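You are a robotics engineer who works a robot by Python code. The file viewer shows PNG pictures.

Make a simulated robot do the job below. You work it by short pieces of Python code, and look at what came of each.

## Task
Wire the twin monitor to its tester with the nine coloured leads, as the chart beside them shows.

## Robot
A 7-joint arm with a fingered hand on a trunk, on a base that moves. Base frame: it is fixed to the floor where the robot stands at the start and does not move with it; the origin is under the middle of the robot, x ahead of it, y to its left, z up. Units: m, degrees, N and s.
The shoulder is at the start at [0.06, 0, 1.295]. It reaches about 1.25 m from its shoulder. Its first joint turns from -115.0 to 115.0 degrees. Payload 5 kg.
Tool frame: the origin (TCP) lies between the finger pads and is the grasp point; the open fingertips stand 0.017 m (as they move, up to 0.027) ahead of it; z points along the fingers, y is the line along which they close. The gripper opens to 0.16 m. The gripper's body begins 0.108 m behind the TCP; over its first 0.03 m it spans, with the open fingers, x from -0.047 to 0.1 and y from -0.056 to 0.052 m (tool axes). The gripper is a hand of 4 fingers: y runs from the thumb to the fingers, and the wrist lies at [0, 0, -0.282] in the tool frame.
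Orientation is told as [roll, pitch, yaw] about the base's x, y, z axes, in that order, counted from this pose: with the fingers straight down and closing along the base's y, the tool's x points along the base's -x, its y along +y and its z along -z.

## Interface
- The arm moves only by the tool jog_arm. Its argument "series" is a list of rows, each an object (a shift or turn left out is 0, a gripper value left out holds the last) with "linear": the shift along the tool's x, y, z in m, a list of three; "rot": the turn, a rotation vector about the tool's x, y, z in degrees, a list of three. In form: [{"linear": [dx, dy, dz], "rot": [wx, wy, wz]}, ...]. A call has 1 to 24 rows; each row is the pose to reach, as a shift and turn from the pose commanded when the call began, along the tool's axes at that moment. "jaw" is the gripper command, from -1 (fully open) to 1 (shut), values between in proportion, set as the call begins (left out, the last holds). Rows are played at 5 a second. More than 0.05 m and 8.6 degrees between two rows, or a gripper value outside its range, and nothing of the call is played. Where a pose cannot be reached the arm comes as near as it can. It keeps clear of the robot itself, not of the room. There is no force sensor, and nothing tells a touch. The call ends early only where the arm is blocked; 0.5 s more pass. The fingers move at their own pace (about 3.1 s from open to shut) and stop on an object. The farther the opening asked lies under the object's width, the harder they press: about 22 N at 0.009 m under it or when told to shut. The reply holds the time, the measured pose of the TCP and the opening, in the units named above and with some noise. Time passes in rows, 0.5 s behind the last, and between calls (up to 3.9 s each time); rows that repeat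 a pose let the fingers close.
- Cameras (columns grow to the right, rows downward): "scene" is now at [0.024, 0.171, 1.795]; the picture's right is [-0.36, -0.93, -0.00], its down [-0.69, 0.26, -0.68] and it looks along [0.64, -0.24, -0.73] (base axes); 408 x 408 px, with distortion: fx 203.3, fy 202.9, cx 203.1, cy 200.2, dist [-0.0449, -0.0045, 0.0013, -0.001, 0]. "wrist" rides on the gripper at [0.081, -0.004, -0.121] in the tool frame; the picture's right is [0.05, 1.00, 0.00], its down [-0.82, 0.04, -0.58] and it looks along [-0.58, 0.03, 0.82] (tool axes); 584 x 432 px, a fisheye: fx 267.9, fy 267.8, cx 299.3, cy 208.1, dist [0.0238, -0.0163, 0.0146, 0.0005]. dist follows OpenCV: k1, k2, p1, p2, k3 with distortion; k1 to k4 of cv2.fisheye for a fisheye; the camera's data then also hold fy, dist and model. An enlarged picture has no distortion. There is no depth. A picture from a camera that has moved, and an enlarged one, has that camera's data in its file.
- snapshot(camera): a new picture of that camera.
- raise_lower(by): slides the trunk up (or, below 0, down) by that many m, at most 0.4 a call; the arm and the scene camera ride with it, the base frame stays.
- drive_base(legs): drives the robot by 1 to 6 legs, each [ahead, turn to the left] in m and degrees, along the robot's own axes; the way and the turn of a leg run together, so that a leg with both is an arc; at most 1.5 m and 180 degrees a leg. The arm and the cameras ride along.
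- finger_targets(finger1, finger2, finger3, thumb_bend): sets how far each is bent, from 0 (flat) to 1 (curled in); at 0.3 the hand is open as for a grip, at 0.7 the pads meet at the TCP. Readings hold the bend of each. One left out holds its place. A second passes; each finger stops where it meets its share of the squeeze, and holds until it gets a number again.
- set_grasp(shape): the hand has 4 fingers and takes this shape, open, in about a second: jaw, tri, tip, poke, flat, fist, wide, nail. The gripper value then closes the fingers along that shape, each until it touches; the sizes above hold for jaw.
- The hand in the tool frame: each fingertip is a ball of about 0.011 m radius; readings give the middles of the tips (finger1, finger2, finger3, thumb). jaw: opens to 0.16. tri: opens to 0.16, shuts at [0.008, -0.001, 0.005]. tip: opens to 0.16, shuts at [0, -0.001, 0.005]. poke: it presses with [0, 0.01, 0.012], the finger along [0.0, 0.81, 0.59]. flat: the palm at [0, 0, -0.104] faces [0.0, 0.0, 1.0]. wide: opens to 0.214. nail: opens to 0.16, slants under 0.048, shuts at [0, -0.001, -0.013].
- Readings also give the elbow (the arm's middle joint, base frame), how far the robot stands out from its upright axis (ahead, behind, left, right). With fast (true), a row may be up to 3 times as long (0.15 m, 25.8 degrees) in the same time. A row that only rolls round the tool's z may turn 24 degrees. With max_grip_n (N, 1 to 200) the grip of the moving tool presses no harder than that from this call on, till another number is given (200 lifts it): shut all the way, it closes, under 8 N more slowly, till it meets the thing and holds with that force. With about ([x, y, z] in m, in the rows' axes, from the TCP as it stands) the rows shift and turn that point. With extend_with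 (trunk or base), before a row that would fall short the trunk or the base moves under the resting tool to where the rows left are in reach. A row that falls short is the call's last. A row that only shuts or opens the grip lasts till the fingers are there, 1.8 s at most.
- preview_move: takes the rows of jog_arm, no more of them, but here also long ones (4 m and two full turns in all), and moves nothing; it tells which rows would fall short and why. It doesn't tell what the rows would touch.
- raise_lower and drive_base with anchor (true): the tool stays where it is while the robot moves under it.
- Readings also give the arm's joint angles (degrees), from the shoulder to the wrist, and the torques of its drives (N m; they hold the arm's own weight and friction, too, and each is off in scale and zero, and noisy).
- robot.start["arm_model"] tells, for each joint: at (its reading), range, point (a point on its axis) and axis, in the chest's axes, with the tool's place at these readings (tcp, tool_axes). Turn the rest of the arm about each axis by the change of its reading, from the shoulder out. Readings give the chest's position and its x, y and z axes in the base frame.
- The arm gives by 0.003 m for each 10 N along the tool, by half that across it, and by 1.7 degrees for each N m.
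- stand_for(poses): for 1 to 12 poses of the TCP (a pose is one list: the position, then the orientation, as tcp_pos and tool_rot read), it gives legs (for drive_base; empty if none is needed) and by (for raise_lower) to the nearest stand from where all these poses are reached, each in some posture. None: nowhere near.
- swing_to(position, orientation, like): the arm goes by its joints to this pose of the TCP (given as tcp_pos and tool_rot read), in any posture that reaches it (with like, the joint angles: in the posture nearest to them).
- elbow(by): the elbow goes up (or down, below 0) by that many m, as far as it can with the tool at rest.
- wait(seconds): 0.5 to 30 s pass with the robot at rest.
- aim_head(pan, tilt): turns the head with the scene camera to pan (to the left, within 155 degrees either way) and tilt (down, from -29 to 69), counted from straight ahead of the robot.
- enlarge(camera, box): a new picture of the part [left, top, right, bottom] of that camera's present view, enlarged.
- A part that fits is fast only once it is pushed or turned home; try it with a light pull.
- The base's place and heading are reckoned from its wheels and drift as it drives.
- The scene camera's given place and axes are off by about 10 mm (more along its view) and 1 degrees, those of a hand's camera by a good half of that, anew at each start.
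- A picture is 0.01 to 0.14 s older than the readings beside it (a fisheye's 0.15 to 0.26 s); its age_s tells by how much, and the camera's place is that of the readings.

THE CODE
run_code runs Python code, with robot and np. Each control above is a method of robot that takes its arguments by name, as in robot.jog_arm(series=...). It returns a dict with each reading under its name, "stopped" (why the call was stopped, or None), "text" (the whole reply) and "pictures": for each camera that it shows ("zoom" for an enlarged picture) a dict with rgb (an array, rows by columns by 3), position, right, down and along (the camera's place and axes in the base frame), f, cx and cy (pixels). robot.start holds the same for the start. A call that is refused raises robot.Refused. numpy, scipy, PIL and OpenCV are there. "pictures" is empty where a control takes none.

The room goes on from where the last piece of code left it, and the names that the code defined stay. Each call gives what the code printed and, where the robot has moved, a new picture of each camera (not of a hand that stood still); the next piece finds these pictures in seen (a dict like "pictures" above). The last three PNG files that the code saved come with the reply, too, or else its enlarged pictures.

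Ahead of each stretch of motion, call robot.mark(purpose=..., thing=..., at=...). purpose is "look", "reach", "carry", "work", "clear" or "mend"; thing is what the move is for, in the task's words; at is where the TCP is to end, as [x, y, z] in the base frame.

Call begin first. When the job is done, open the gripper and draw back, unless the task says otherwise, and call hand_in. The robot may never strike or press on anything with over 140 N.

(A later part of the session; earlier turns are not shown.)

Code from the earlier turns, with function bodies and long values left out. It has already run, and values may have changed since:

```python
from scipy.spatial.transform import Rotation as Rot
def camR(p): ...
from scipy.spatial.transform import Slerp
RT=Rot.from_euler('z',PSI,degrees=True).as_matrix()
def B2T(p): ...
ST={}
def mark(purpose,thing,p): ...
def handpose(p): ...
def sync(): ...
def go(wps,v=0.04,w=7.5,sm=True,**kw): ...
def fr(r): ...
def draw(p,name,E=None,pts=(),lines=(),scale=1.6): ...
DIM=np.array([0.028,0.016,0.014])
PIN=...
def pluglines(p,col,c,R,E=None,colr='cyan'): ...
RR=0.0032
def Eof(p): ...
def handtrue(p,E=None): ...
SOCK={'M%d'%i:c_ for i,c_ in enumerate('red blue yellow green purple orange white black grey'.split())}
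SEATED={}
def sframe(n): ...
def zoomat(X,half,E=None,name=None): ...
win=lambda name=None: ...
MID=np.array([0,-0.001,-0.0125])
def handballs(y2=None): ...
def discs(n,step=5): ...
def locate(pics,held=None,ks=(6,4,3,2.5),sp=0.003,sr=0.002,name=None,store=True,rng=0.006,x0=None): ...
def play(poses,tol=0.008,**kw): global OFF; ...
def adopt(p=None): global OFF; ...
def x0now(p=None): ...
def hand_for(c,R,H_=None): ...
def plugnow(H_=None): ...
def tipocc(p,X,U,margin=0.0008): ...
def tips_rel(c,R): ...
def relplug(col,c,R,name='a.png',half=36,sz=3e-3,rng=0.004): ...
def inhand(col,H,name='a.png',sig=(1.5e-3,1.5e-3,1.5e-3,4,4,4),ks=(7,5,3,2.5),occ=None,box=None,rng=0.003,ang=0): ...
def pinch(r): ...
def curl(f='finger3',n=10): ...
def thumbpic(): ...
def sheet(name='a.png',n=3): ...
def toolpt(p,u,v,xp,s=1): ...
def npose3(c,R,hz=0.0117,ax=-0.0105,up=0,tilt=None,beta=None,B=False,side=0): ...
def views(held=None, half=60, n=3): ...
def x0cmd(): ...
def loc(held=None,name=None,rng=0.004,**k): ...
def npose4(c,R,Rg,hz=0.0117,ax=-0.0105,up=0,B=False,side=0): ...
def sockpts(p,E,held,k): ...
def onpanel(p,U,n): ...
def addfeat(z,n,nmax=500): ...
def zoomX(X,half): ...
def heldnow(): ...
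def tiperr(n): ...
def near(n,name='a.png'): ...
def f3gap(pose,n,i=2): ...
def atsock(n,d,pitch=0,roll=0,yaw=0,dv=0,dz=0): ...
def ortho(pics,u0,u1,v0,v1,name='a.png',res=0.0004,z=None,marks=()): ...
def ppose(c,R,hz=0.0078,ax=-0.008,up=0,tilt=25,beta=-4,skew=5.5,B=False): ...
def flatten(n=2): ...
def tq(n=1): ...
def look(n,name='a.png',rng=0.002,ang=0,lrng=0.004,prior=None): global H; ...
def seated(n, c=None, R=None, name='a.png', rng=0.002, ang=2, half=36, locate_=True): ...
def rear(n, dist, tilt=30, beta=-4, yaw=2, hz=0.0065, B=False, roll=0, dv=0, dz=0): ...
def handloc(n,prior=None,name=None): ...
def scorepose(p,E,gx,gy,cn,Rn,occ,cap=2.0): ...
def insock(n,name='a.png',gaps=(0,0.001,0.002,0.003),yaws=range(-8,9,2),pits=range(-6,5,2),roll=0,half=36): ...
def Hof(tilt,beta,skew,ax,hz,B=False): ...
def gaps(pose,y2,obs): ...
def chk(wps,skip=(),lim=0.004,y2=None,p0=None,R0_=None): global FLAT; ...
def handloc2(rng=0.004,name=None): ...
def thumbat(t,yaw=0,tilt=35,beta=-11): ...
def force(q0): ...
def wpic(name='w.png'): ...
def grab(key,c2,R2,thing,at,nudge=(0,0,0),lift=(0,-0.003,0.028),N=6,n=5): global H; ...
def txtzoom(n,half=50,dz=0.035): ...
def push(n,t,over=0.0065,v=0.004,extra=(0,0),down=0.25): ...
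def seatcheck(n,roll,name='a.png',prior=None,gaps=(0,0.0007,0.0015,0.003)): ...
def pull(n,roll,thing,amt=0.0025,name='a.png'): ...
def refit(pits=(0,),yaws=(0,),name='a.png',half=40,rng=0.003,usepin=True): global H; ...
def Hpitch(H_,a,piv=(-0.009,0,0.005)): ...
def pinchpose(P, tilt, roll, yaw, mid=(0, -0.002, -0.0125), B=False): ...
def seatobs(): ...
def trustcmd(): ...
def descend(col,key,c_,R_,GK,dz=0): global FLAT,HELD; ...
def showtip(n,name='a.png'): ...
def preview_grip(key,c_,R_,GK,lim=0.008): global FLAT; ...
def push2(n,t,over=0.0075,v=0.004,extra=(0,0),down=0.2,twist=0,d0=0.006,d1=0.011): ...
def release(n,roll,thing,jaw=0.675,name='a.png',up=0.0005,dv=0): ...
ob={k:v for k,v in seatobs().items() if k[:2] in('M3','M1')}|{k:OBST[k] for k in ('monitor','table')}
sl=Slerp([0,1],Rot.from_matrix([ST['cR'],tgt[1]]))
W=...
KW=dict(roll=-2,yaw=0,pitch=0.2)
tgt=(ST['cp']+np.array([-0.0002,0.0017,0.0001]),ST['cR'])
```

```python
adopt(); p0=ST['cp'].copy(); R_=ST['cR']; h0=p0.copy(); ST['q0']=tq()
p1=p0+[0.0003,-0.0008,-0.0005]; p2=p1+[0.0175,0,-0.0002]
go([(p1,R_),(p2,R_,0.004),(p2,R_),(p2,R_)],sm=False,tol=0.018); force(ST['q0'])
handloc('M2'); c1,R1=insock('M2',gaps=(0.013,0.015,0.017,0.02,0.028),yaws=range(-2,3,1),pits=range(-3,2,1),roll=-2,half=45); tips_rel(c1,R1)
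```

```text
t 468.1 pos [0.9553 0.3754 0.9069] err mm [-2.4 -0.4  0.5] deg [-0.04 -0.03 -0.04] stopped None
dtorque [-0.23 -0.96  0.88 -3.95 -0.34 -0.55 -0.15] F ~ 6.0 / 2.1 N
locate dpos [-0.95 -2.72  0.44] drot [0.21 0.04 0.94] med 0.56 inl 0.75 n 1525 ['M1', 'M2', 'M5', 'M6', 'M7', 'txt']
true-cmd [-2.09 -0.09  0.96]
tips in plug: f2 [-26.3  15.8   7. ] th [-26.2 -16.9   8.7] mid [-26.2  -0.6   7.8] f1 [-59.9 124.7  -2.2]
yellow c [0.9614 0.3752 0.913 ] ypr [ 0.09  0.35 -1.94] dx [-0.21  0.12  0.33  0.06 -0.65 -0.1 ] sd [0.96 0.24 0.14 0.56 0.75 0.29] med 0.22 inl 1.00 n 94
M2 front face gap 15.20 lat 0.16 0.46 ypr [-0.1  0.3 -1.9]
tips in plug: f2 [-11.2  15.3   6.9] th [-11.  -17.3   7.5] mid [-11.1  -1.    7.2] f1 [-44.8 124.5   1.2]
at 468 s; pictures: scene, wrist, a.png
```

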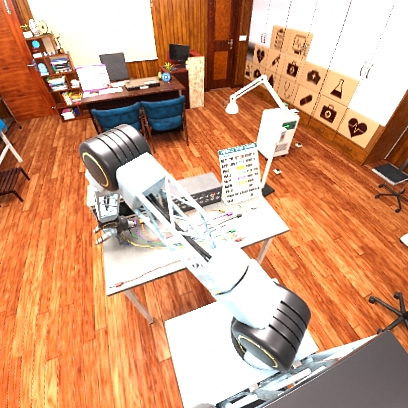

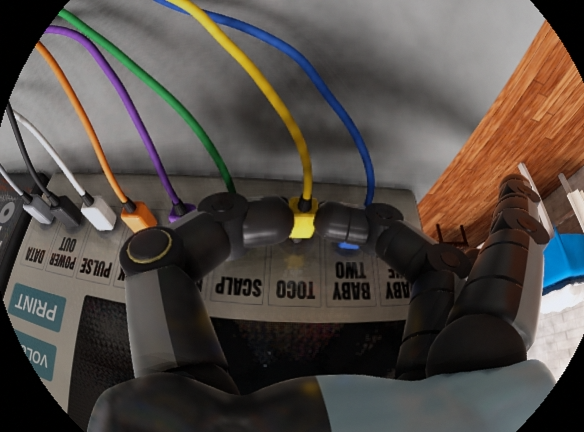

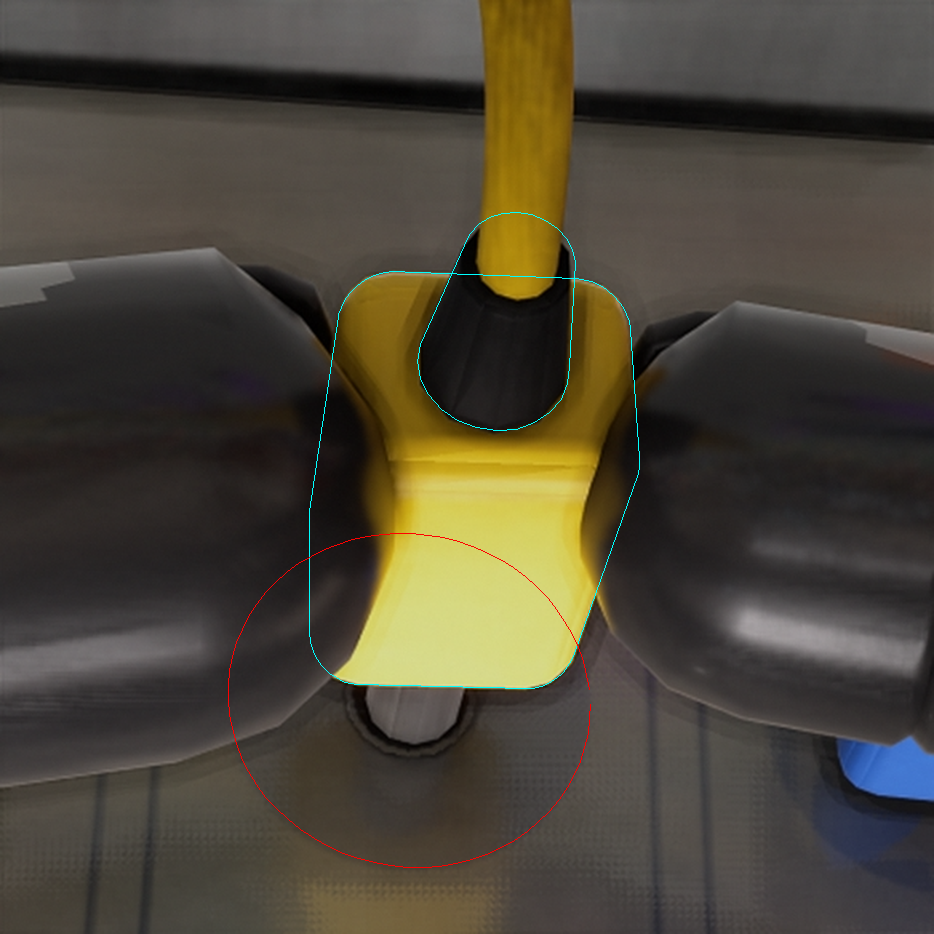

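```python
def handloc(n,prior=None,name=None,rng=0.003):
    sync(); s=sframe(n)[0]; p=ST['pic']; hd=atsock(n,-PIN[SOCK[n]][0])+(0,)
    x0=x0cmd() if prior is None else np.r_[(RT.T@camR(p)).T@(prior-handpose(p)[0]),0,0,0]
    zs=[zoomX((s+[0,0,0.035])[None],60)]+views(hd,half=45,n=2)
    x=locate(zs,held=hd,x0=x0,rng=rng,name=name)
    if np.degrees(np.linalg.norm(x[3:]))>0.35:
        x=locate(zs[:1],held=hd,x0=x0,rng=rng,sr=0.0005); x=locate(zs,held=hd,x0=x,rng=0,ks=(3,2.5),sr=0.001)
    print('true-cmd',((handtrue(ST['pic'])[0]-ST['cp'])*1000).round(2))
handloc('M2'); c1,R1=insock('M2',gaps=(0.014,0.015,0.016),yaws=range(-1,2,1),pits=range(-2,2,1),roll=-2,half=45,name=None); tips_rel(c1,R1)
hp,hR=handtrue(ST['pic']); Rs=sframe('M2')[1]
P=c1+Rs@np.array([-0.024,-0.0012,0.008]); g=pinchpose(P,25,-2,0.0,mid=(0,-0.0015,-0.013))
FLAT=True; print(gaps(g,0.012,ob)); print(gaps((g[0]+[0.0182,0,0],g[1]),0.012,ob)); FLAT=None
```

```text
locate dpos [-0.97 -2.73  0.45] drot [0.21 0.04 0.95] med 0.55 inl 0.76 n 1526 ['M1', 'M2', 'M5', 'M6', 'M7', 'txt']
locate dpos [-2.27  0.08  0.61] drot [ 0.02  0.   -0.01] med 0.18 inl 0.99 n 882 ['M1', 'M2', 'txt']
locate dpos [-2.18 -0.05  0.59] drot [0.06 0.   0.03] med 0.24 inl 0.95 n 1570 ['M1', 'M2', 'M5', 'M6', 'M7', 'txt']
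true-cmd [-3.04  0.29  1.13]
yellow c [0.9614 0.3756 0.9126] ypr [-0.62 -0.36 -2.14] dx [-0.21  0.06  0.4  -0.14 -0.37  0.21] sd [0.98 0.25 0.15 0.56 0.76 0.3 ] med 0.24 inl 1.00 n 94
M2 front face gap 15.20 lat 0.38 0.26 ypr [-0.8 -0.4 -2.1]
tips in plug: f2 [-12.   15.2   7.6] th [-11.9 -17.4   8.1] mid [-12.   -1.1   7.9] f1 [-45.4 124.5   2.4]
M1 f2.0  17.6 | M1tail f2.0   2.4 | M3 th.0  18.7 | M3tail th.0   5.5 | monitor f3.0  24.6 | table f1.0  33.4
M1 f2.0   1.6 | M1tail f2.0   0.7 | M3 th.0   4.2 | M3tail th.0   3.7 | monitor f3.1   7.8 | table f1.0  33.4
at 468 s; pictures: 1468_zoom.png, 1469_zoom.png, 1470_zoom.png
```

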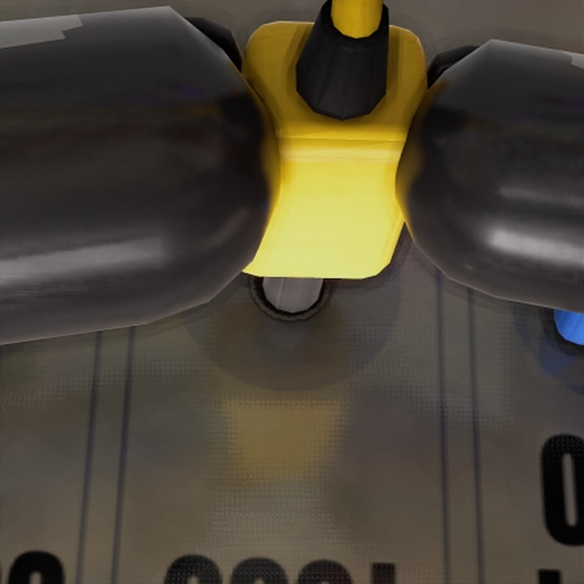

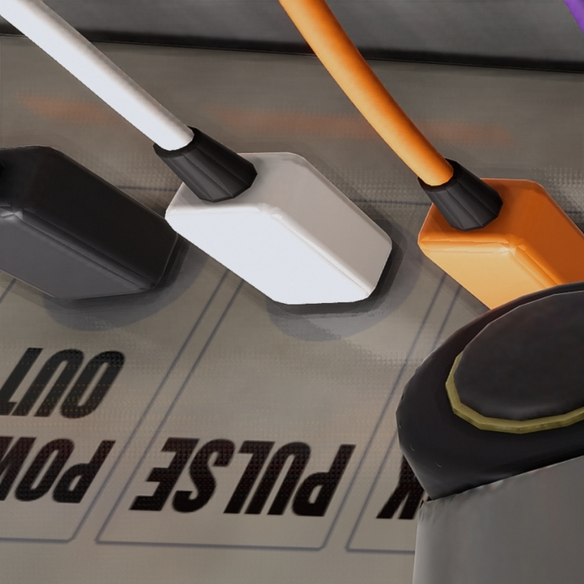

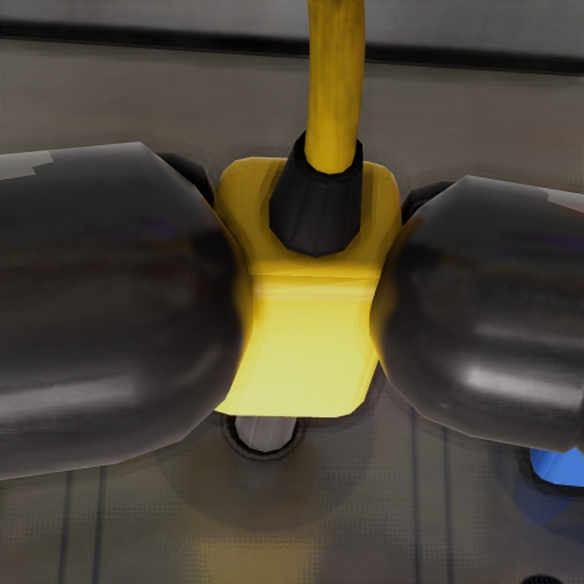

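```python
adopt()
P=c1+Rs@np.array([-0.0245,-0.0015,0.0072]); g=pinchpose(P,25,-0.5,0.0,mid=(0,-0.0015,-0.013))
go([(ST['cp']+[-0.0005,-0.0003,-0.0005],ST['cR'])]*3,sm=False,jaw=0.78); fr(ST['r'])
go([(g[0],g[1],0.007)],sm=False)
go([g]*3,sm=False,jaw=0.955); fr(ST['r'])
handloc('M2'); c1,R1=insock('M2',gaps=(0.014,0.015,0.016),yaws=range(-1,2,1),pits=range(-3,2,1),roll=-2,half=45); tips_rel(c1,R1); wpic()
```

```text
t 469.2 pos [0.9557 0.3763 0.9085] err mm [1.6 0.5 1.5] deg [0.01 0.02 0.1 ] stopped None
t 469.2 [0.01, 0.71, 0.01, 0.55] [[29.8, 124.9, -14.8], [0.8, 19.0, -12.9], [-30.2, 125.1, -15.5], [0.2, -22.4, -13.1]] 0.0185
t 470.1 pos [0.9467 0.3758 0.9084] err mm [4.3 0.4 0.4] deg [ 0.15  0.38 -0.14] stopped None
t 471.8 pos [0.945  0.3759 0.9069] err mm [ 2.6  0.5 -1.1] deg [-0.01  0.27 -0.07] stopped None
t 471.8 [0.2, 0.73, 0.19, 0.58] [[29.9, 103.8, 1.2], [-0.7, 14.3, -12.3], [-30.1, 104.7, 1.3], [0.6, -17.4, -13.7]] 0.0083
locate dpos [-2.76  2.51  1.03] drot [-0.05 -0.03 -0.8 ] med 0.46 inl 0.78 n 1728 ['M1', 'M2', 'M3', 'M6', 'M7', 'txt']
locate dpos [-2.15  0.    0.99] drot [ 0.03 -0.   -0.01] med 0.17 inl 0.98 n 968 ['M1', 'M2', 'M3', 'txt']
locate dpos [-2.13  0.03  0.99] drot [ 0.08 -0.   -0.02] med 0.20 inl 0.96 n 1695 ['M1', 'M2', 'M3', 'M6', 'M7', 'txt']
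true-cmd [ 2.69  0.48 -0.67]
yellow c [0.9611 0.3745 0.9115] ypr [ 0.7  -1.83 -1.54] dx [ 0.55 -0.12  0.25  0.45 -1.81 -0.53] sd [0.91 0.28 0.16 0.57 0.64 0.58] med 0.23 inl 1.00 n 91
M2 front face gap 15.44 lat -0.32 -0.48 ypr [ 0.5 -1.8 -1.5]
tips in plug: f2 [-20.1  15.8   8.3] th [-22.3 -15.9   8.4] mid [-21.2  -0.1   8.4] f1 [-41.9 106.  -14.4]
at 472 s; pictures: scene, wrist, a.png, w.png
```

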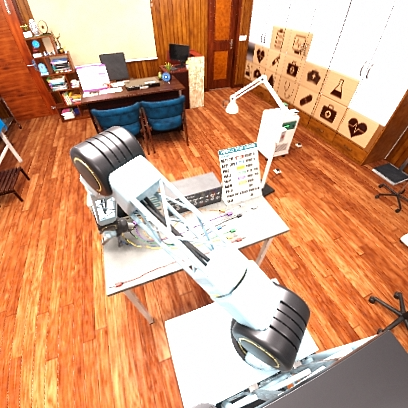

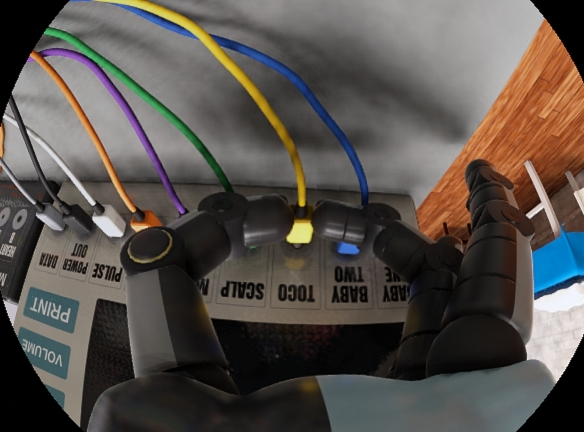

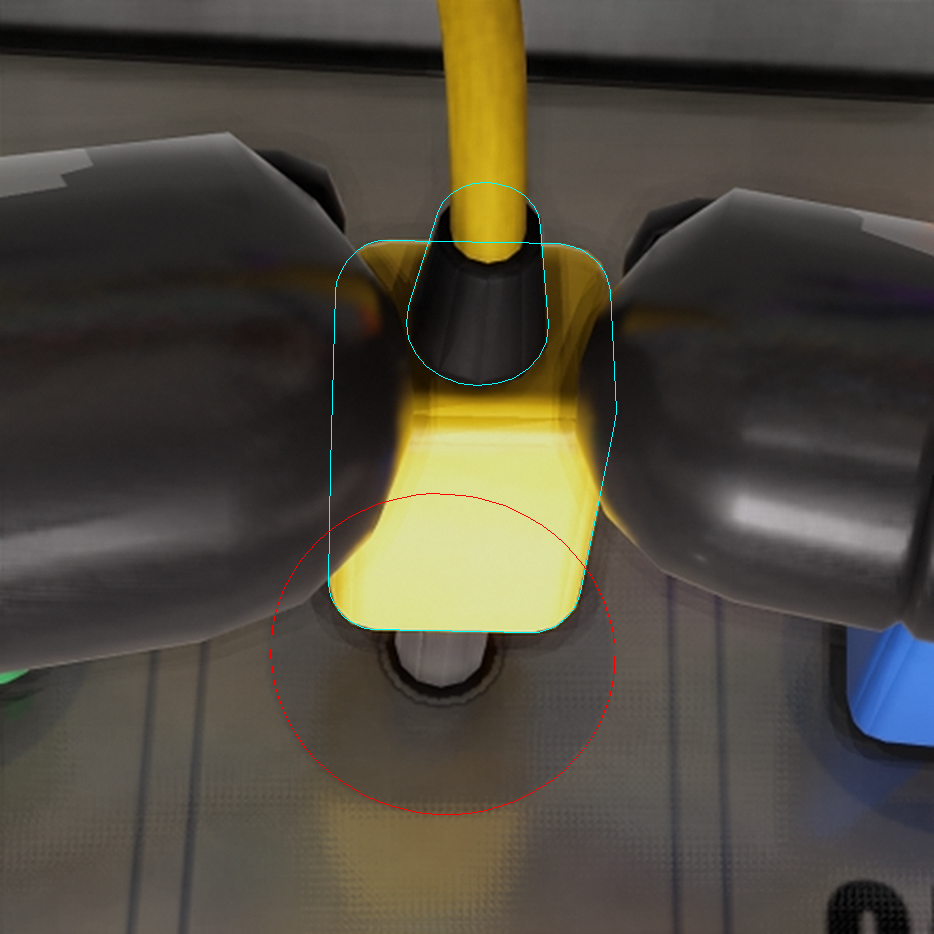

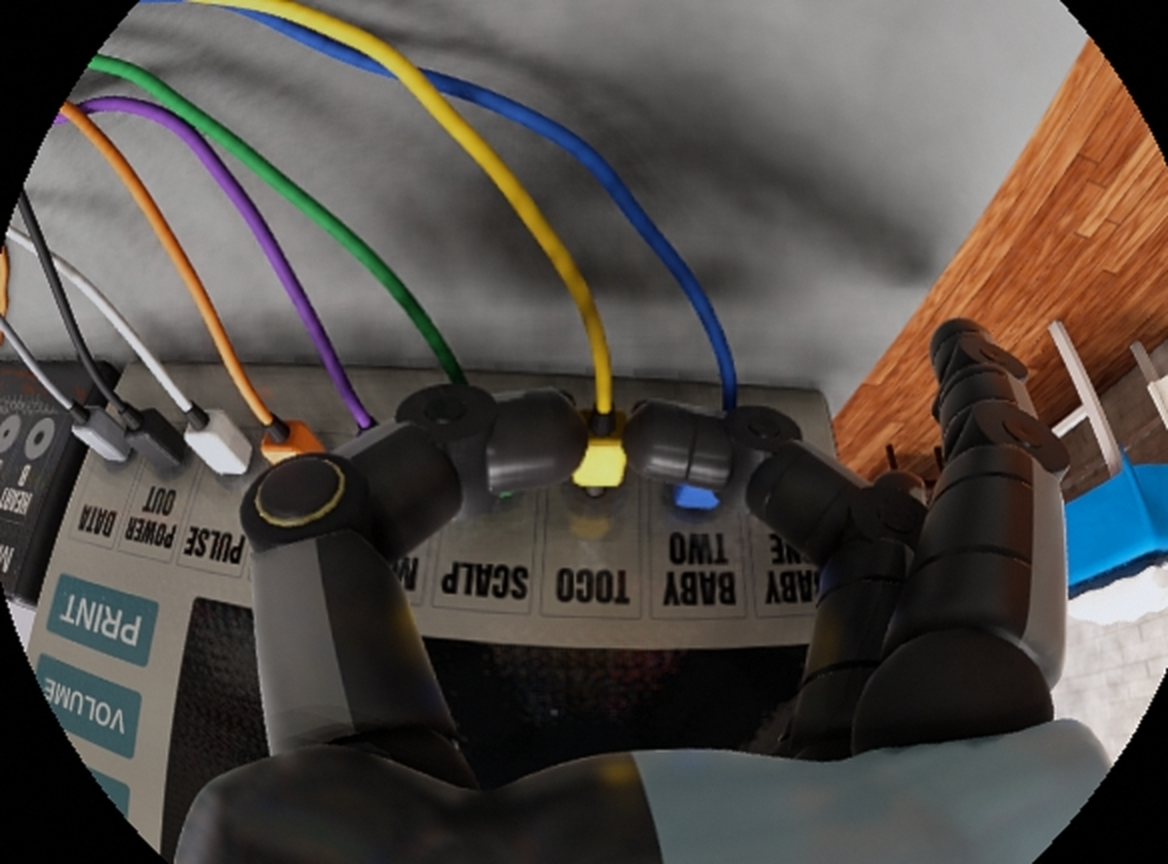

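```python
h0=handtrue(ST['pic'])[0]
flatten()
ST['q0']=q0=tq()
mark('work','yellow lead into TOCO socket of the monitor',h0+[0.016,0,0])
p1=h0+[0.002,-0.0003,0.0007]; pp=h0+[0.0155+0.0075,-0.0003,-0.0003]
go([(p1,ST['cR'],0.005),(pp,ST['cR'],0.004),(pp,ST['cR']),(pp,ST['cR'])],sm=False,tol=0.02); force(q0); fr(ST['r'])
def seatcheck(n,roll,name='a.png',prior=None,gaps=(0,0.0007,0.0015,0.003),half=36):
    hp0=handtrue(ST['pic'])[0] if prior is None else prior
    handloc(n,prior=hp0,rng=0.004); print('hand vs prior',((handtrue(ST['pic'])[0]-hp0)*1000).round(2))
    c1,R1=insock(n,name=name,gaps=gaps,yaws=range(-3,4,1),pits=range(-5,3,1),roll=roll,half=half); tips_rel(c1,R1); return c1,R1
c1,R1=seatcheck('M2',-2,prior=h0+[0.016,0,0.001],gaps=(0,0.001,0.002,0.004,0.007))
```

```text
t 472.8 [0.01, 0.73, 0.01, 0.58] [[29.9, 126.0, -16.3], [-0.7, 14.3, -12.3], [-29.6, 124.9, -15.5], [0.6, -17.4, -13.7]] 0.1317
t 474.7 pos [0.9601 0.3772 0.9099] err mm [-8.   1.6  2.9] deg [-0.04  0.19 -0.01] stopped None
dtorque [  8.12  -5.05  -8.51 -12.75  -1.6   -0.37  -0.02] F ~ 19.3 / 1.4 N
t 474.7 [0.0, 0.74, 0.0, 0.58] [[30.2, 126.5, -17.6], [0.0, 12.6, -12.9], [-29.8, 126.1, -17.0], [-0.3, -19.7, -14.3]] 0.1338
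locate dpos [-2.93 -0.86 -0.07] drot [0.17 0.02 0.22] med 0.24 inl 0.88 n 1415 ['M2', 'M5', 'M6', 'M7', 'txt']
true-cmd [-8.78  1.42  2.17]
hand vs prior [-1.78  1.12  0.87]
yellow c [0.9747 0.3749 0.9126] ypr [ 0.43  0.12 -1.08] dx [-0.89  0.01  0.1   0.92  0.11  0.26] sd [0.81 0.19 0.17 0.41 0.55 0.43] med 0.31 inl 0.99 n 113
M2 front face gap 1.89 lat -0.06 0.13 ypr [ 0.3  0.1 -1.1]
tips in plug: f2 [-20.8  14.7   8.5] th [-21.2 -17.6   9.5] mid [-21.   -1.4   9. ] f1 [-49.7 128.8   1.5]
at 475 s; pictures: scene, wrist, a.png
```

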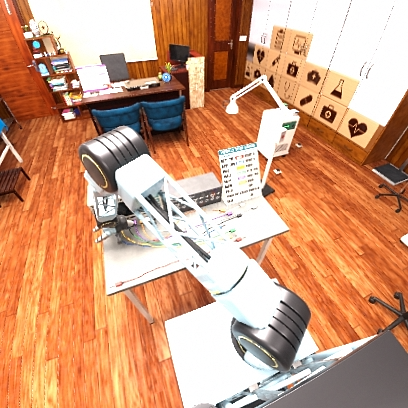

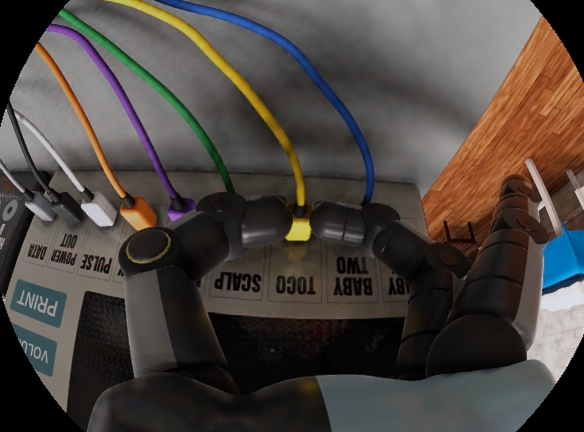

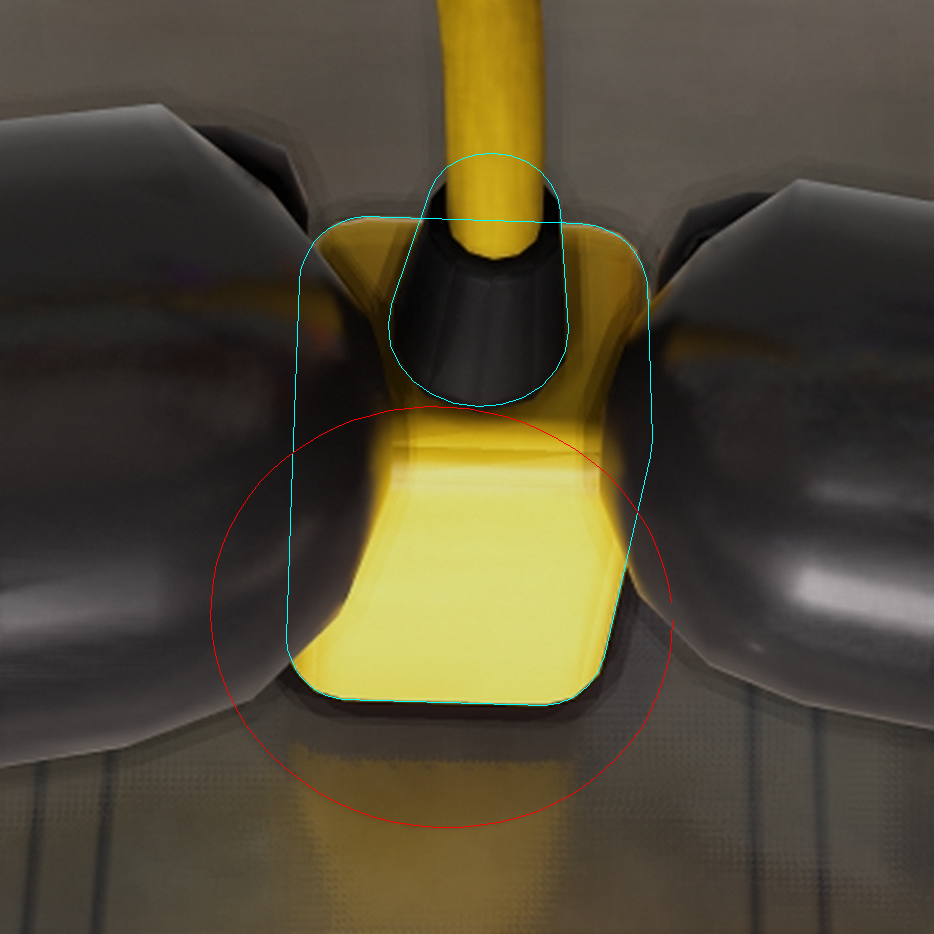

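```python
import inspect
print(ST['cp'],handtrue(ST['pic'])[0])
c1,R1=seatcheck('M2',-1)
force(ST['q0'])
```

```text
[0.968  0.3756 0.907 ] [0.9593 0.377  0.9092]
locate dpos [-3.01 -0.63 -0.21] drot [ 0.15 -0.03  0.14] med 0.21 inl 0.96 n 1433 ['M2', 'M5', 'M6', 'M7', 'txt']
true-cmd [-8.77  1.45  2.14]
hand vs prior [ 0.01  0.03 -0.02]
yellow c [0.9751 0.3749 0.9123] ypr [ 0.45 -0.25 -1.07] dx [-1.42  0.05  0.05 -0.07  0.75  0.3 ] sd [0.83 0.19 0.2  0.41 0.56 0.43] med 0.29 inl 1.00 n 112
M2 front face gap 1.42 lat -0.02 -0.04 ypr [ 0.3 -0.2 -1.1]
tips in plug: f2 [-21.2  14.7   8.8] th [-21.6 -17.6   9.8] mid [-21.4  -1.4   9.3] f1 [-49.9 128.9   1.9]
dtorque [  8.12  -5.05  -8.51 -12.75  -1.6   -0.37  -0.02] F ~ 19.3 / 1.4 N
at 475 s; pictures: a.png
```

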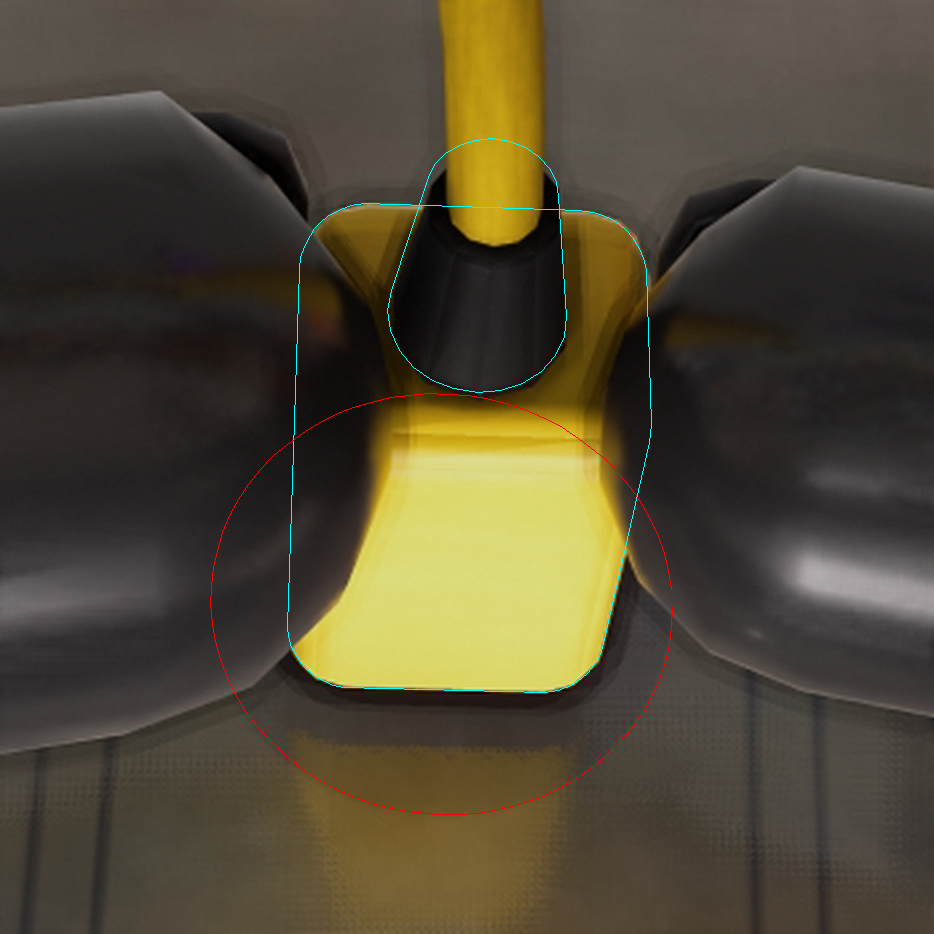

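```python
hp0=handtrue(ST['pic'])[0]
mark('work','yellow lead, press home in the monitor',hp0+[0.002,0,0])
p=ST['cp']+[0.0027,-0.0003,-0.0005]
go([(p,ST['cR'],0.002),(p,ST['cR']),(p,ST['cR'])],sm=False,tol=0.02); force(ST['q0']); fr(ST['r'])
c1,R1=seatcheck('M2',-1,prior=hp0)
```

```text
t 475.6 pos [0.9601 0.3771 0.9099] err mm [-10.6   1.8   3.3] deg [-0.05  0.16 -0.  ] stopped None
dtorque [ 10.2   -6.98 -10.73 -15.43  -1.93  -0.34   0.  ] F ~ 23.4 / 1.3 N
t 475.6 [0.0, 0.74, 0.0, 0.58] [[30.2, 126.5, -17.6], [0.0, 12.6, -12.9], [-29.8, 126.1, -17.0], [-0.3, -19.7, -14.3]] 0.1338
locate dpos [-2.91 -0.54 -0.32] drot [ 0.14 -0.05  0.12] med 0.22 inl 0.96 n 1459 ['M2', 'M5', 'M6', 'M7', 'txt']
true-cmd [-11.28   1.66   2.55]
hand vs prior [ 0.19 -0.09 -0.1 ]
yellow c [0.9753 0.3749 0.9123] ypr [ 0.56 -0.24 -1.16] dx [-1.29  0.03 -0.   -0.15  0.75  0.41] sd [0.83 0.19 0.2  0.41 0.56 0.42] med 0.30 inl 1.00 n 112
M2 front face gap 1.29 lat -0.08 -0.09 ypr [ 0.4 -0.2 -1.2]
tips in plug: f2 [-21.1  14.8   8.8] th [-21.6 -17.5   9.8] mid [-21.4  -1.4   9.3] f1 [-49.6 129.    2. ]
at 476 s; pictures: scene, wrist, a.png
```

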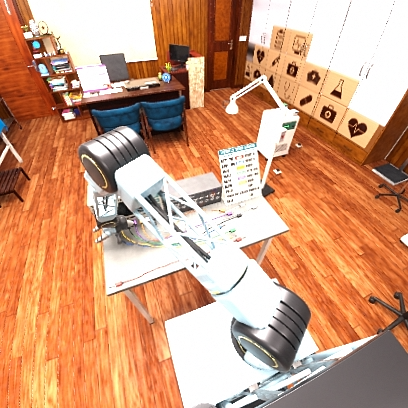

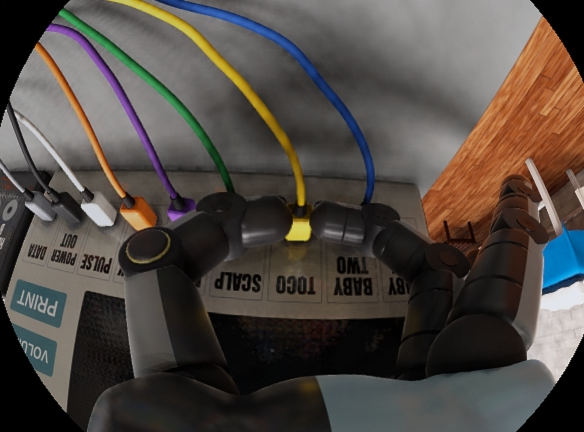

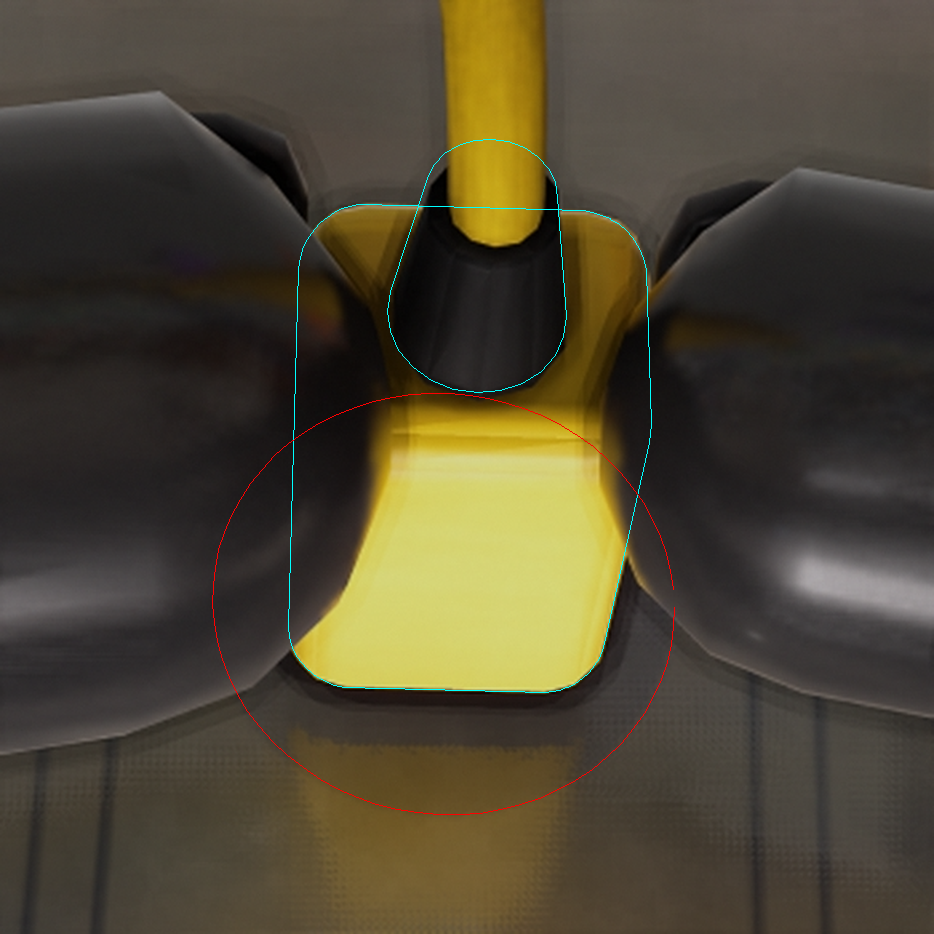

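```python
hp0=handtrue(ST['pic'])[0]
pn=np.array([hp0[0]-0.001,hp0[1]-0.001,hp0[2]+0.0015])
mark('clear','yellow lead',pn)
go([(pn,ST['cR'],0.006),(pn,ST['cR'])],sm=False,tol=0.02)
go([(pn+[0,0,0.002],ST['cR'])]*3,sm=False,jaw=0.8,tol=0.02); fr(ST['r']); force(ST['q0'])
c1,R1=seatcheck('M2',-1,prior=pn+[0,0,0.002],gaps=(0,0.0007,0.0015))
```

```text
t 476.8 pos [0.959  0.376  0.9105] err mm [ 0.6  0.1 -0.1] deg [ 0.13  0.05 -0.09] stopped None
t 477.8 pos [0.9613 0.3754 0.9117] err mm [ 2.8 -0.5 -0.9] deg [-0.03  0.15 -0.07] stopped None
t 477.8 [0.0, 0.72, 0.0, 0.56] [[30.2, 126.5, -17.6], [0.0, 16.3, -13.0], [-29.8, 126.1, -17.0], [0.7, -21.8, -14.1]] 0.0147
dtorque [ 0.19 -0.54  2.68  0.32  0.23 -0.06 -0.06] F ~ -0.5 / 0.2 N
locate dpos [-4.12  2.71  0.29] drot [-0.01 -0.02 -0.61] med 0.47 inl 0.80 n 1456 ['M1', 'M2', 'M5', 'M6', 'M7', 'txt']
locate dpos [-3.61  0.97  0.22] drot [ 0.04 -0.   -0.01] med 0.22 inl 0.99 n 798 ['M2', 'txt']
locate dpos [-3.44  0.56  0.12] drot [ 0.14 -0.02  0.12] med 0.23 inl 0.97 n 1408 ['M2', 'M5', 'M6', 'M7', 'txt']
true-cmd [ 1.61  0.43 -1.3 ]
hand vs prior [ 1.61  0.43 -1.3 ]
yellow c [0.9745 0.3747 0.9125] ypr [ 0.35 -0.15 -1.56] dx [-2.07 -0.21  0.19 -0.56  0.85  0.2 ] sd [0.42 0.09 0.11 0.36 0.34 0.15] med 0.27 inl 0.94 n 204
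M2 front face gap 2.07 lat -0.26 0.12 ypr [ 0.2 -0.2 -1.6]
tips in plug: f2 [-19.7  17.8  11. ] th [-21.  -20.3  10.9] mid [-20.4  -1.2  11. ] f1 [-48.5 128.3   4.8]
at 478 s; pictures: scene, wrist, a.png
```

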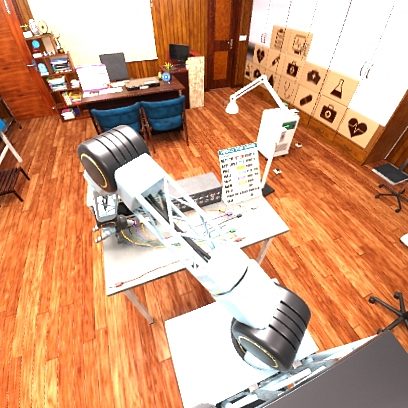

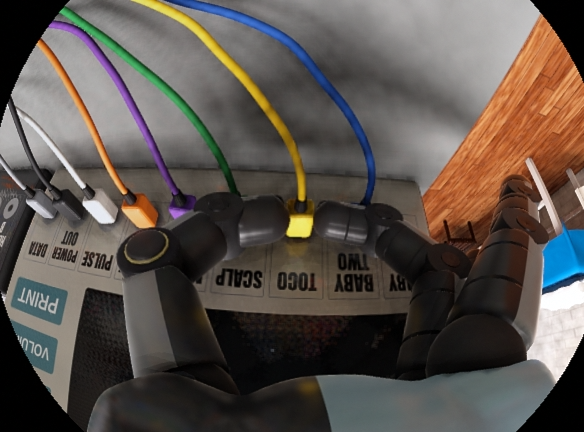

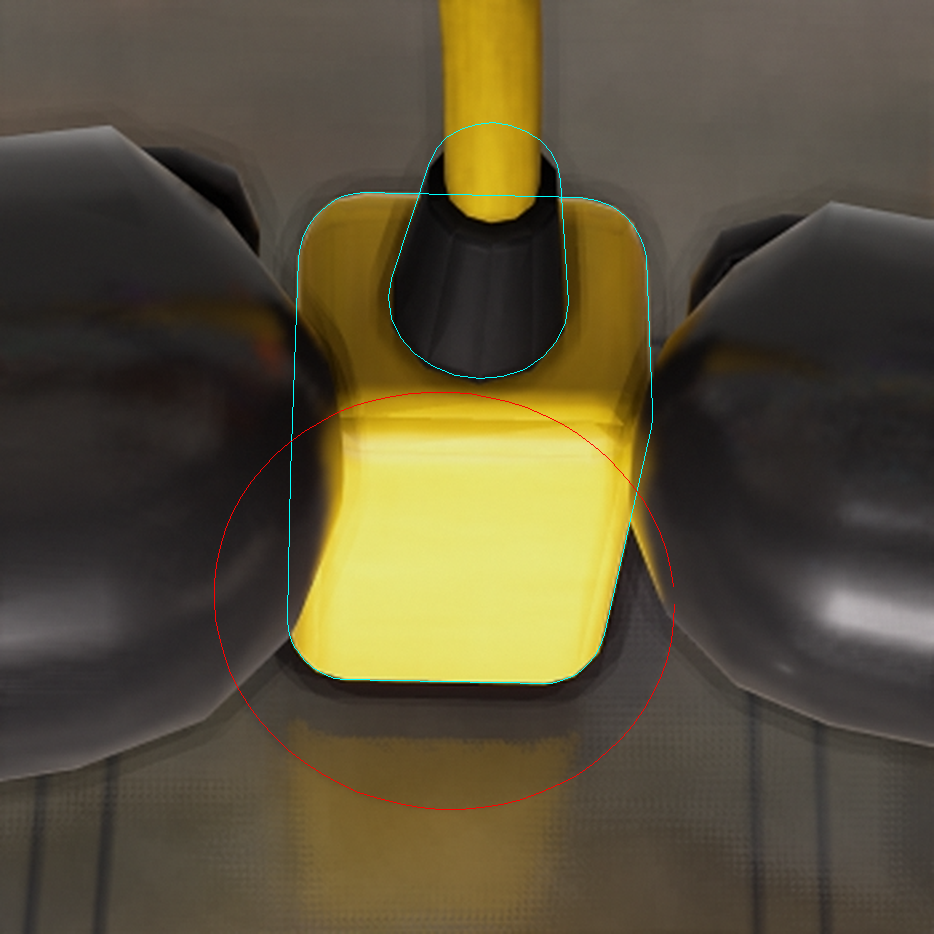

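```python
print(DIM,RR,MID)
for k in ('M1','M3'):
    c_,R_=SEATED[k]; print(k,c_.round(4),Rot.from_matrix(R_).as_euler('ZYX',degrees=True).round(1))
print(c1.round(4))
hp,hR=handtrue(ST['pic'])
FLAT=True
N,P=handballs(0.0163); X=hp+P[:,:3]@hR.T
for n_,x,r in zip(N,X,P[:,3]):
    if n_[:2] in('f2','th'): print(n_,(((x-c1)@R1)*1000).round(1),round(r*1000,1))
FLAT=None
z=zoomat(np.array([c1]),130,E=Eof(ST['pic'])); draw(z,'a.png',E=Eof(z),lines=sum([pluglines(z,SOCK[k],*SEATED[k],E=Eof(z)) for k in ('M1','M3')],[]))
```

```text
[0.028 0.016 0.014] 0.0032 [ 0.     -0.001  -0.0125]
M1 [0.9762 0.411  0.9123] [ 0.1 -0.5  3.1]
M3 [0.9763 0.3383 0.9125] [  1.9  -0.3 -15.7]
[0.9745 0.3747 0.9125]
th.0 [-21.1 -16.8  12.9] 13.0
th.0 [-21.6 -19.5  13.8] 13.1
th.0 [-22.1 -22.3  14.8] 13.1
th.0 [-22.6 -25.   15.8] 13.2
th.0 [-23.1 -27.8  16.7] 13.2
th.0 [-23.5 -30.5  17.7] 13.3
th.0 [-24.  -33.3  18.7] 13.4
th.0 [-24.5 -36.   19.6] 13.4
th.1 [-25.  -38.7  20.6] 13.5
th.1 [-26.8 -41.5  24.5] 14.1
th.1 [-28.6 -44.2  28.3] 14.6
th.1 [-30.5 -47.   32.2] 15.2
th.1 [-32.3 -49.8  36.1] 15.8
th.1 [-34.1 -52.5  40. ] 16.3
th.1 [-35.9 -55.3  43.9] 16.9
th.1 [-37.8 -58.   47.8] 17.4
th.2 [-39.6 -60.8  51.6] 18.0
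th.2 [-42.2 -58.8  57.4] 18.0
th.2 [-44.9 -56.8  63.2] 18.0
th.2 [-47.5 -54.9  69. ] 18.0
th.2 [-50.1 -52.9  74.7] 18.0
th.2 [-52.7 -50.9  80.5] 18.0
th.2 [-55.4 -49.   86.3] 18.0
th.2 [-58.  -47.   92.1] 18.0
f2.0 [-19.6  17.8  10.6] 11.0
f2.0 [-20.2  20.8  12. ] 11.2
f2.0 [-20.7  23.8  13.3] 11.4
f2.0 [-21.3  26.7  14.6] 11.6
f2.0 [-21.9  29.7  16. ] 11.8
f2.0 [-22.4  32.6  17.3] 11.9
f2.0 [-23.   35.6  18.6] 12.1
f2.0 [-23.6  38.6  20. ] 12.3
f2.1 [-24.1  41.5  21.3] 12.5
f2.1 [-25.8  43.9  25. ] 12.8
f2.1 [-27.5  46.2  28.7] 13.0
f2.1 [-29.1  48.5  32.4] 13.3
f2.1 [-30.8  50.9  36. ] 13.5
f2.1 [-32.5  53.2  39.7] 13.8
f2.1 [-34.1  55.6  43.4] 14.0
f2.1 [-35.8  57.9  47.1] 14.2
f2.2 [-37.4  60.2  50.8] 14.5
f2.2 [-40.2  58.3  56.7] 14.5
f2.2 [-42.9  56.4  62.5] 14.5
f2.2 [-45.6  54.5  68.4] 14.5
f2.2 [-48.4  52.6  74.3] 14.5
f2.2 [-51.1  50.7  80.2] 14.5
f2.2 [-53.8  48.8  86.1] 14.5
f2.2 [-56.6  46.9  92. ] 14.5
at 478 s; pictures: a.png
```

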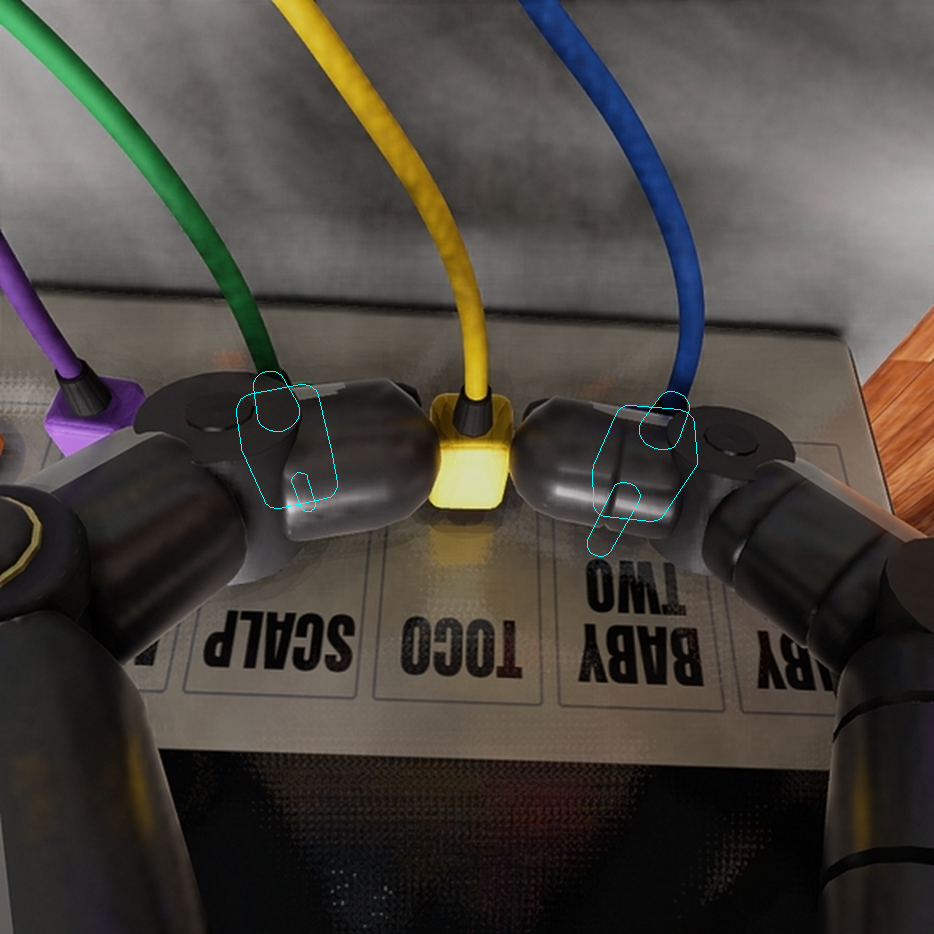

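```python
AM=robot.start['arm_model']; print({k:(v if k!='joints' else len(v)) for k,v in AM.items()} if isinstance(AM,dict) else AM)
print({k:v for k,v in ST['r'].items() if k not in('pictures','text')})
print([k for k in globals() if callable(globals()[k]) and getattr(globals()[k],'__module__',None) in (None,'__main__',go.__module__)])
```

```text
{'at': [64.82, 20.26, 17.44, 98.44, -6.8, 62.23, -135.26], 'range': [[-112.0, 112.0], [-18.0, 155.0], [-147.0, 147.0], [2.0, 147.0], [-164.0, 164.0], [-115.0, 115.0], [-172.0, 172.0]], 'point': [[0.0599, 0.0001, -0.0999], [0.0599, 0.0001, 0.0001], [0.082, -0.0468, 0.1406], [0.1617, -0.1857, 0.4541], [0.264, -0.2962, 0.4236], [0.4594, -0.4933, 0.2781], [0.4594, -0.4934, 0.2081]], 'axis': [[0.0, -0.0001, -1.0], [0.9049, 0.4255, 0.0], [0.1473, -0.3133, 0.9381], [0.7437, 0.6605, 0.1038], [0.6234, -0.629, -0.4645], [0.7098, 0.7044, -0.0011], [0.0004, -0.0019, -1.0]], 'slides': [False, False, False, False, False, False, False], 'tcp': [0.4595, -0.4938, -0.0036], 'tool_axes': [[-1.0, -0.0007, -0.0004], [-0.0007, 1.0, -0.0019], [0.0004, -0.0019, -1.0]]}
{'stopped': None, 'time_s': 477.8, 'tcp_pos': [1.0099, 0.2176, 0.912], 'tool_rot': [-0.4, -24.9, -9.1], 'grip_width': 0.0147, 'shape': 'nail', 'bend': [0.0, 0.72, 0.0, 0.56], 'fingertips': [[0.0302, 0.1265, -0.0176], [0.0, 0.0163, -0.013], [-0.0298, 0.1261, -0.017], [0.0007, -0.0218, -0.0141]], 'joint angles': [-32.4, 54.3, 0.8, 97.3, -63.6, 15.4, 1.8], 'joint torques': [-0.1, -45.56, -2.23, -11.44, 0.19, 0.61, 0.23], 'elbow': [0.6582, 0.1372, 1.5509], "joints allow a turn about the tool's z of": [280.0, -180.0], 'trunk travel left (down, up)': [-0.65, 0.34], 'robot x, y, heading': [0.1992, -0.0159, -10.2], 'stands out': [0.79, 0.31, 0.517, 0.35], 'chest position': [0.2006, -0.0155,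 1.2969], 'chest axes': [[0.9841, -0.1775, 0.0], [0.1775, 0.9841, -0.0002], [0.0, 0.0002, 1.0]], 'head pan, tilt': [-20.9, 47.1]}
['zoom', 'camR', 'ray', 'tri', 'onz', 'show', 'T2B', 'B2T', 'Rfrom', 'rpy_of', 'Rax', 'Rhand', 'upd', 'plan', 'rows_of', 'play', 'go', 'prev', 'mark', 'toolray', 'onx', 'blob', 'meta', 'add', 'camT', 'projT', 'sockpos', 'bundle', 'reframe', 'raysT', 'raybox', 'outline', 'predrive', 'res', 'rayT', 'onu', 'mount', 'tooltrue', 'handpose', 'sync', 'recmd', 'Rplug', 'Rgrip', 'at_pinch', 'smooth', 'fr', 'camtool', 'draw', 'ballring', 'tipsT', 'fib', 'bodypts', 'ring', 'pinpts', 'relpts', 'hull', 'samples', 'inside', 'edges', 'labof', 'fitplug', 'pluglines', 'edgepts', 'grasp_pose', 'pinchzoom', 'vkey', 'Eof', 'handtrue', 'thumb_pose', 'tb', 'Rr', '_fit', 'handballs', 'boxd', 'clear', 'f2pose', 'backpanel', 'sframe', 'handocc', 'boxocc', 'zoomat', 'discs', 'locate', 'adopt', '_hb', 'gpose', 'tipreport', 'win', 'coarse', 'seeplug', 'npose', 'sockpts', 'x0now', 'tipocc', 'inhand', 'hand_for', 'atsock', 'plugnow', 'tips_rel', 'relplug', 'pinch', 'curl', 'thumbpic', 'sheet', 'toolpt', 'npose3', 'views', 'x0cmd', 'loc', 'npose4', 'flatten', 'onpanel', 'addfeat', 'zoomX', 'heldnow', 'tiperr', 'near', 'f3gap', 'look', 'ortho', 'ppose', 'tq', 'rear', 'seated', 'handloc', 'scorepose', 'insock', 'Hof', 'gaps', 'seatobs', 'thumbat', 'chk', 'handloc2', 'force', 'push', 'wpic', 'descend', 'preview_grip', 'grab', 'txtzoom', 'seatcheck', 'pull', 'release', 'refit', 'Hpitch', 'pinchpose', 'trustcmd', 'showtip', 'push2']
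at 478 s; pictures: none, as the robot has not moved
```

```python
def armfk(q,r=None):
    r=ST['r'] if r is None else r
    pts=np.array(AM['point']); axs=np.array(AM['axis']); tcp=np.array(AM['tcp']); ta=np.array(AM['tool_axes'])
    dq=np.radians(np.array(q)-AM['at'])
    for i in range(7):
        Rq=Rot.from_rotvec(axs[i]*dq[i]).as_matrix(); o=pts[i].copy()
        pts[i+1:]=(pts[i+1:]-o)@Rq.T+o; axs[i+1:]=axs[i+1:]@Rq.T; tcp=(tcp-o)@Rq.T+o; ta=ta@Rq.T
    C=np.array(r['chest axes']); c=np.array(r['chest position'])
    return pts@C+c,axs@C,tcp@C+c,ta@C
def wrench(d,r=None,ptool=(0,0,-0.0125)):
    r=ST['r'] if r is None else r
    pts,axs,tcp,ta=armfk(r['joint angles'],r); P=tcp+np.array(ptool)@ta
    J=np.array([np.cross(axs[i],P-pts[i]) for i in range(7)])   # base axes
    JT=np.array([B2T(np.zeros(3)+j)-B2T(np.zeros(3)) for j in J])
    F,*_=np.linalg.lstsq(JT,d,rcond=None)
    print('F by hand (u,v,z)',F.round(1),'resid',(d-JT@F).round(2)); return F,JT
F,JT=wrench(np.array([10.2,-6.98,-10.73,-15.43,-1.93,-0.34,0.])); print(JT.round(3)); print(armfk(ST['r']['joint angles'])[2])
F,JT=wrench(np.array([8.12,-5.05,-8.51,-12.75,-1.6,-0.37,-0.02]))
F,JT=wrench(np.array([10.2,-6.98,-10.73,-15.43,-1.93,-0.34,0.])-np.array([8.12,-5.05,-8.51,-12.75,-1.6,-0.37,-0.02]))
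F,JT=wrench(np.array([0.19,-0.54,2.68,0.32,0.23,-0.06,-0.06]))
```

```text
F by hand (u,v,z) [30.8  1.1 -3.9] resid [-0.19 -0.02 -0.27  0.07 -0.05 -0.25 -0.  ]
[[ 0.363 -0.697  0.   ]
 [-0.318 -0.194 -0.783]
 [-0.369  0.665 -0.043]
 [-0.536 -0.328 -0.353]
 [-0.065 -0.002 -0.03 ]
 [ 0.008 -0.269  0.005]
 [ 0.    -0.     0.   ]]
[1.0105 0.2194 0.9128]
F by hand (u,v,z) [25.8  1.6 -4.4] resid [-0.16 -0.   -0.2   0.04 -0.06 -0.12 -0.02]
F by hand (u,v,z) [ 5.  -0.4  0.5] resid [-0.03 -0.01 -0.07  0.03  0.01 -0.13  0.02]
F by hand (u,v,z) [-2.   0.8  1.2] resid [ 1.42 -0.06  1.51 -0.05  0.14  0.15 -0.06]
at 478 s; pictures: none, as the robot has not moved
```

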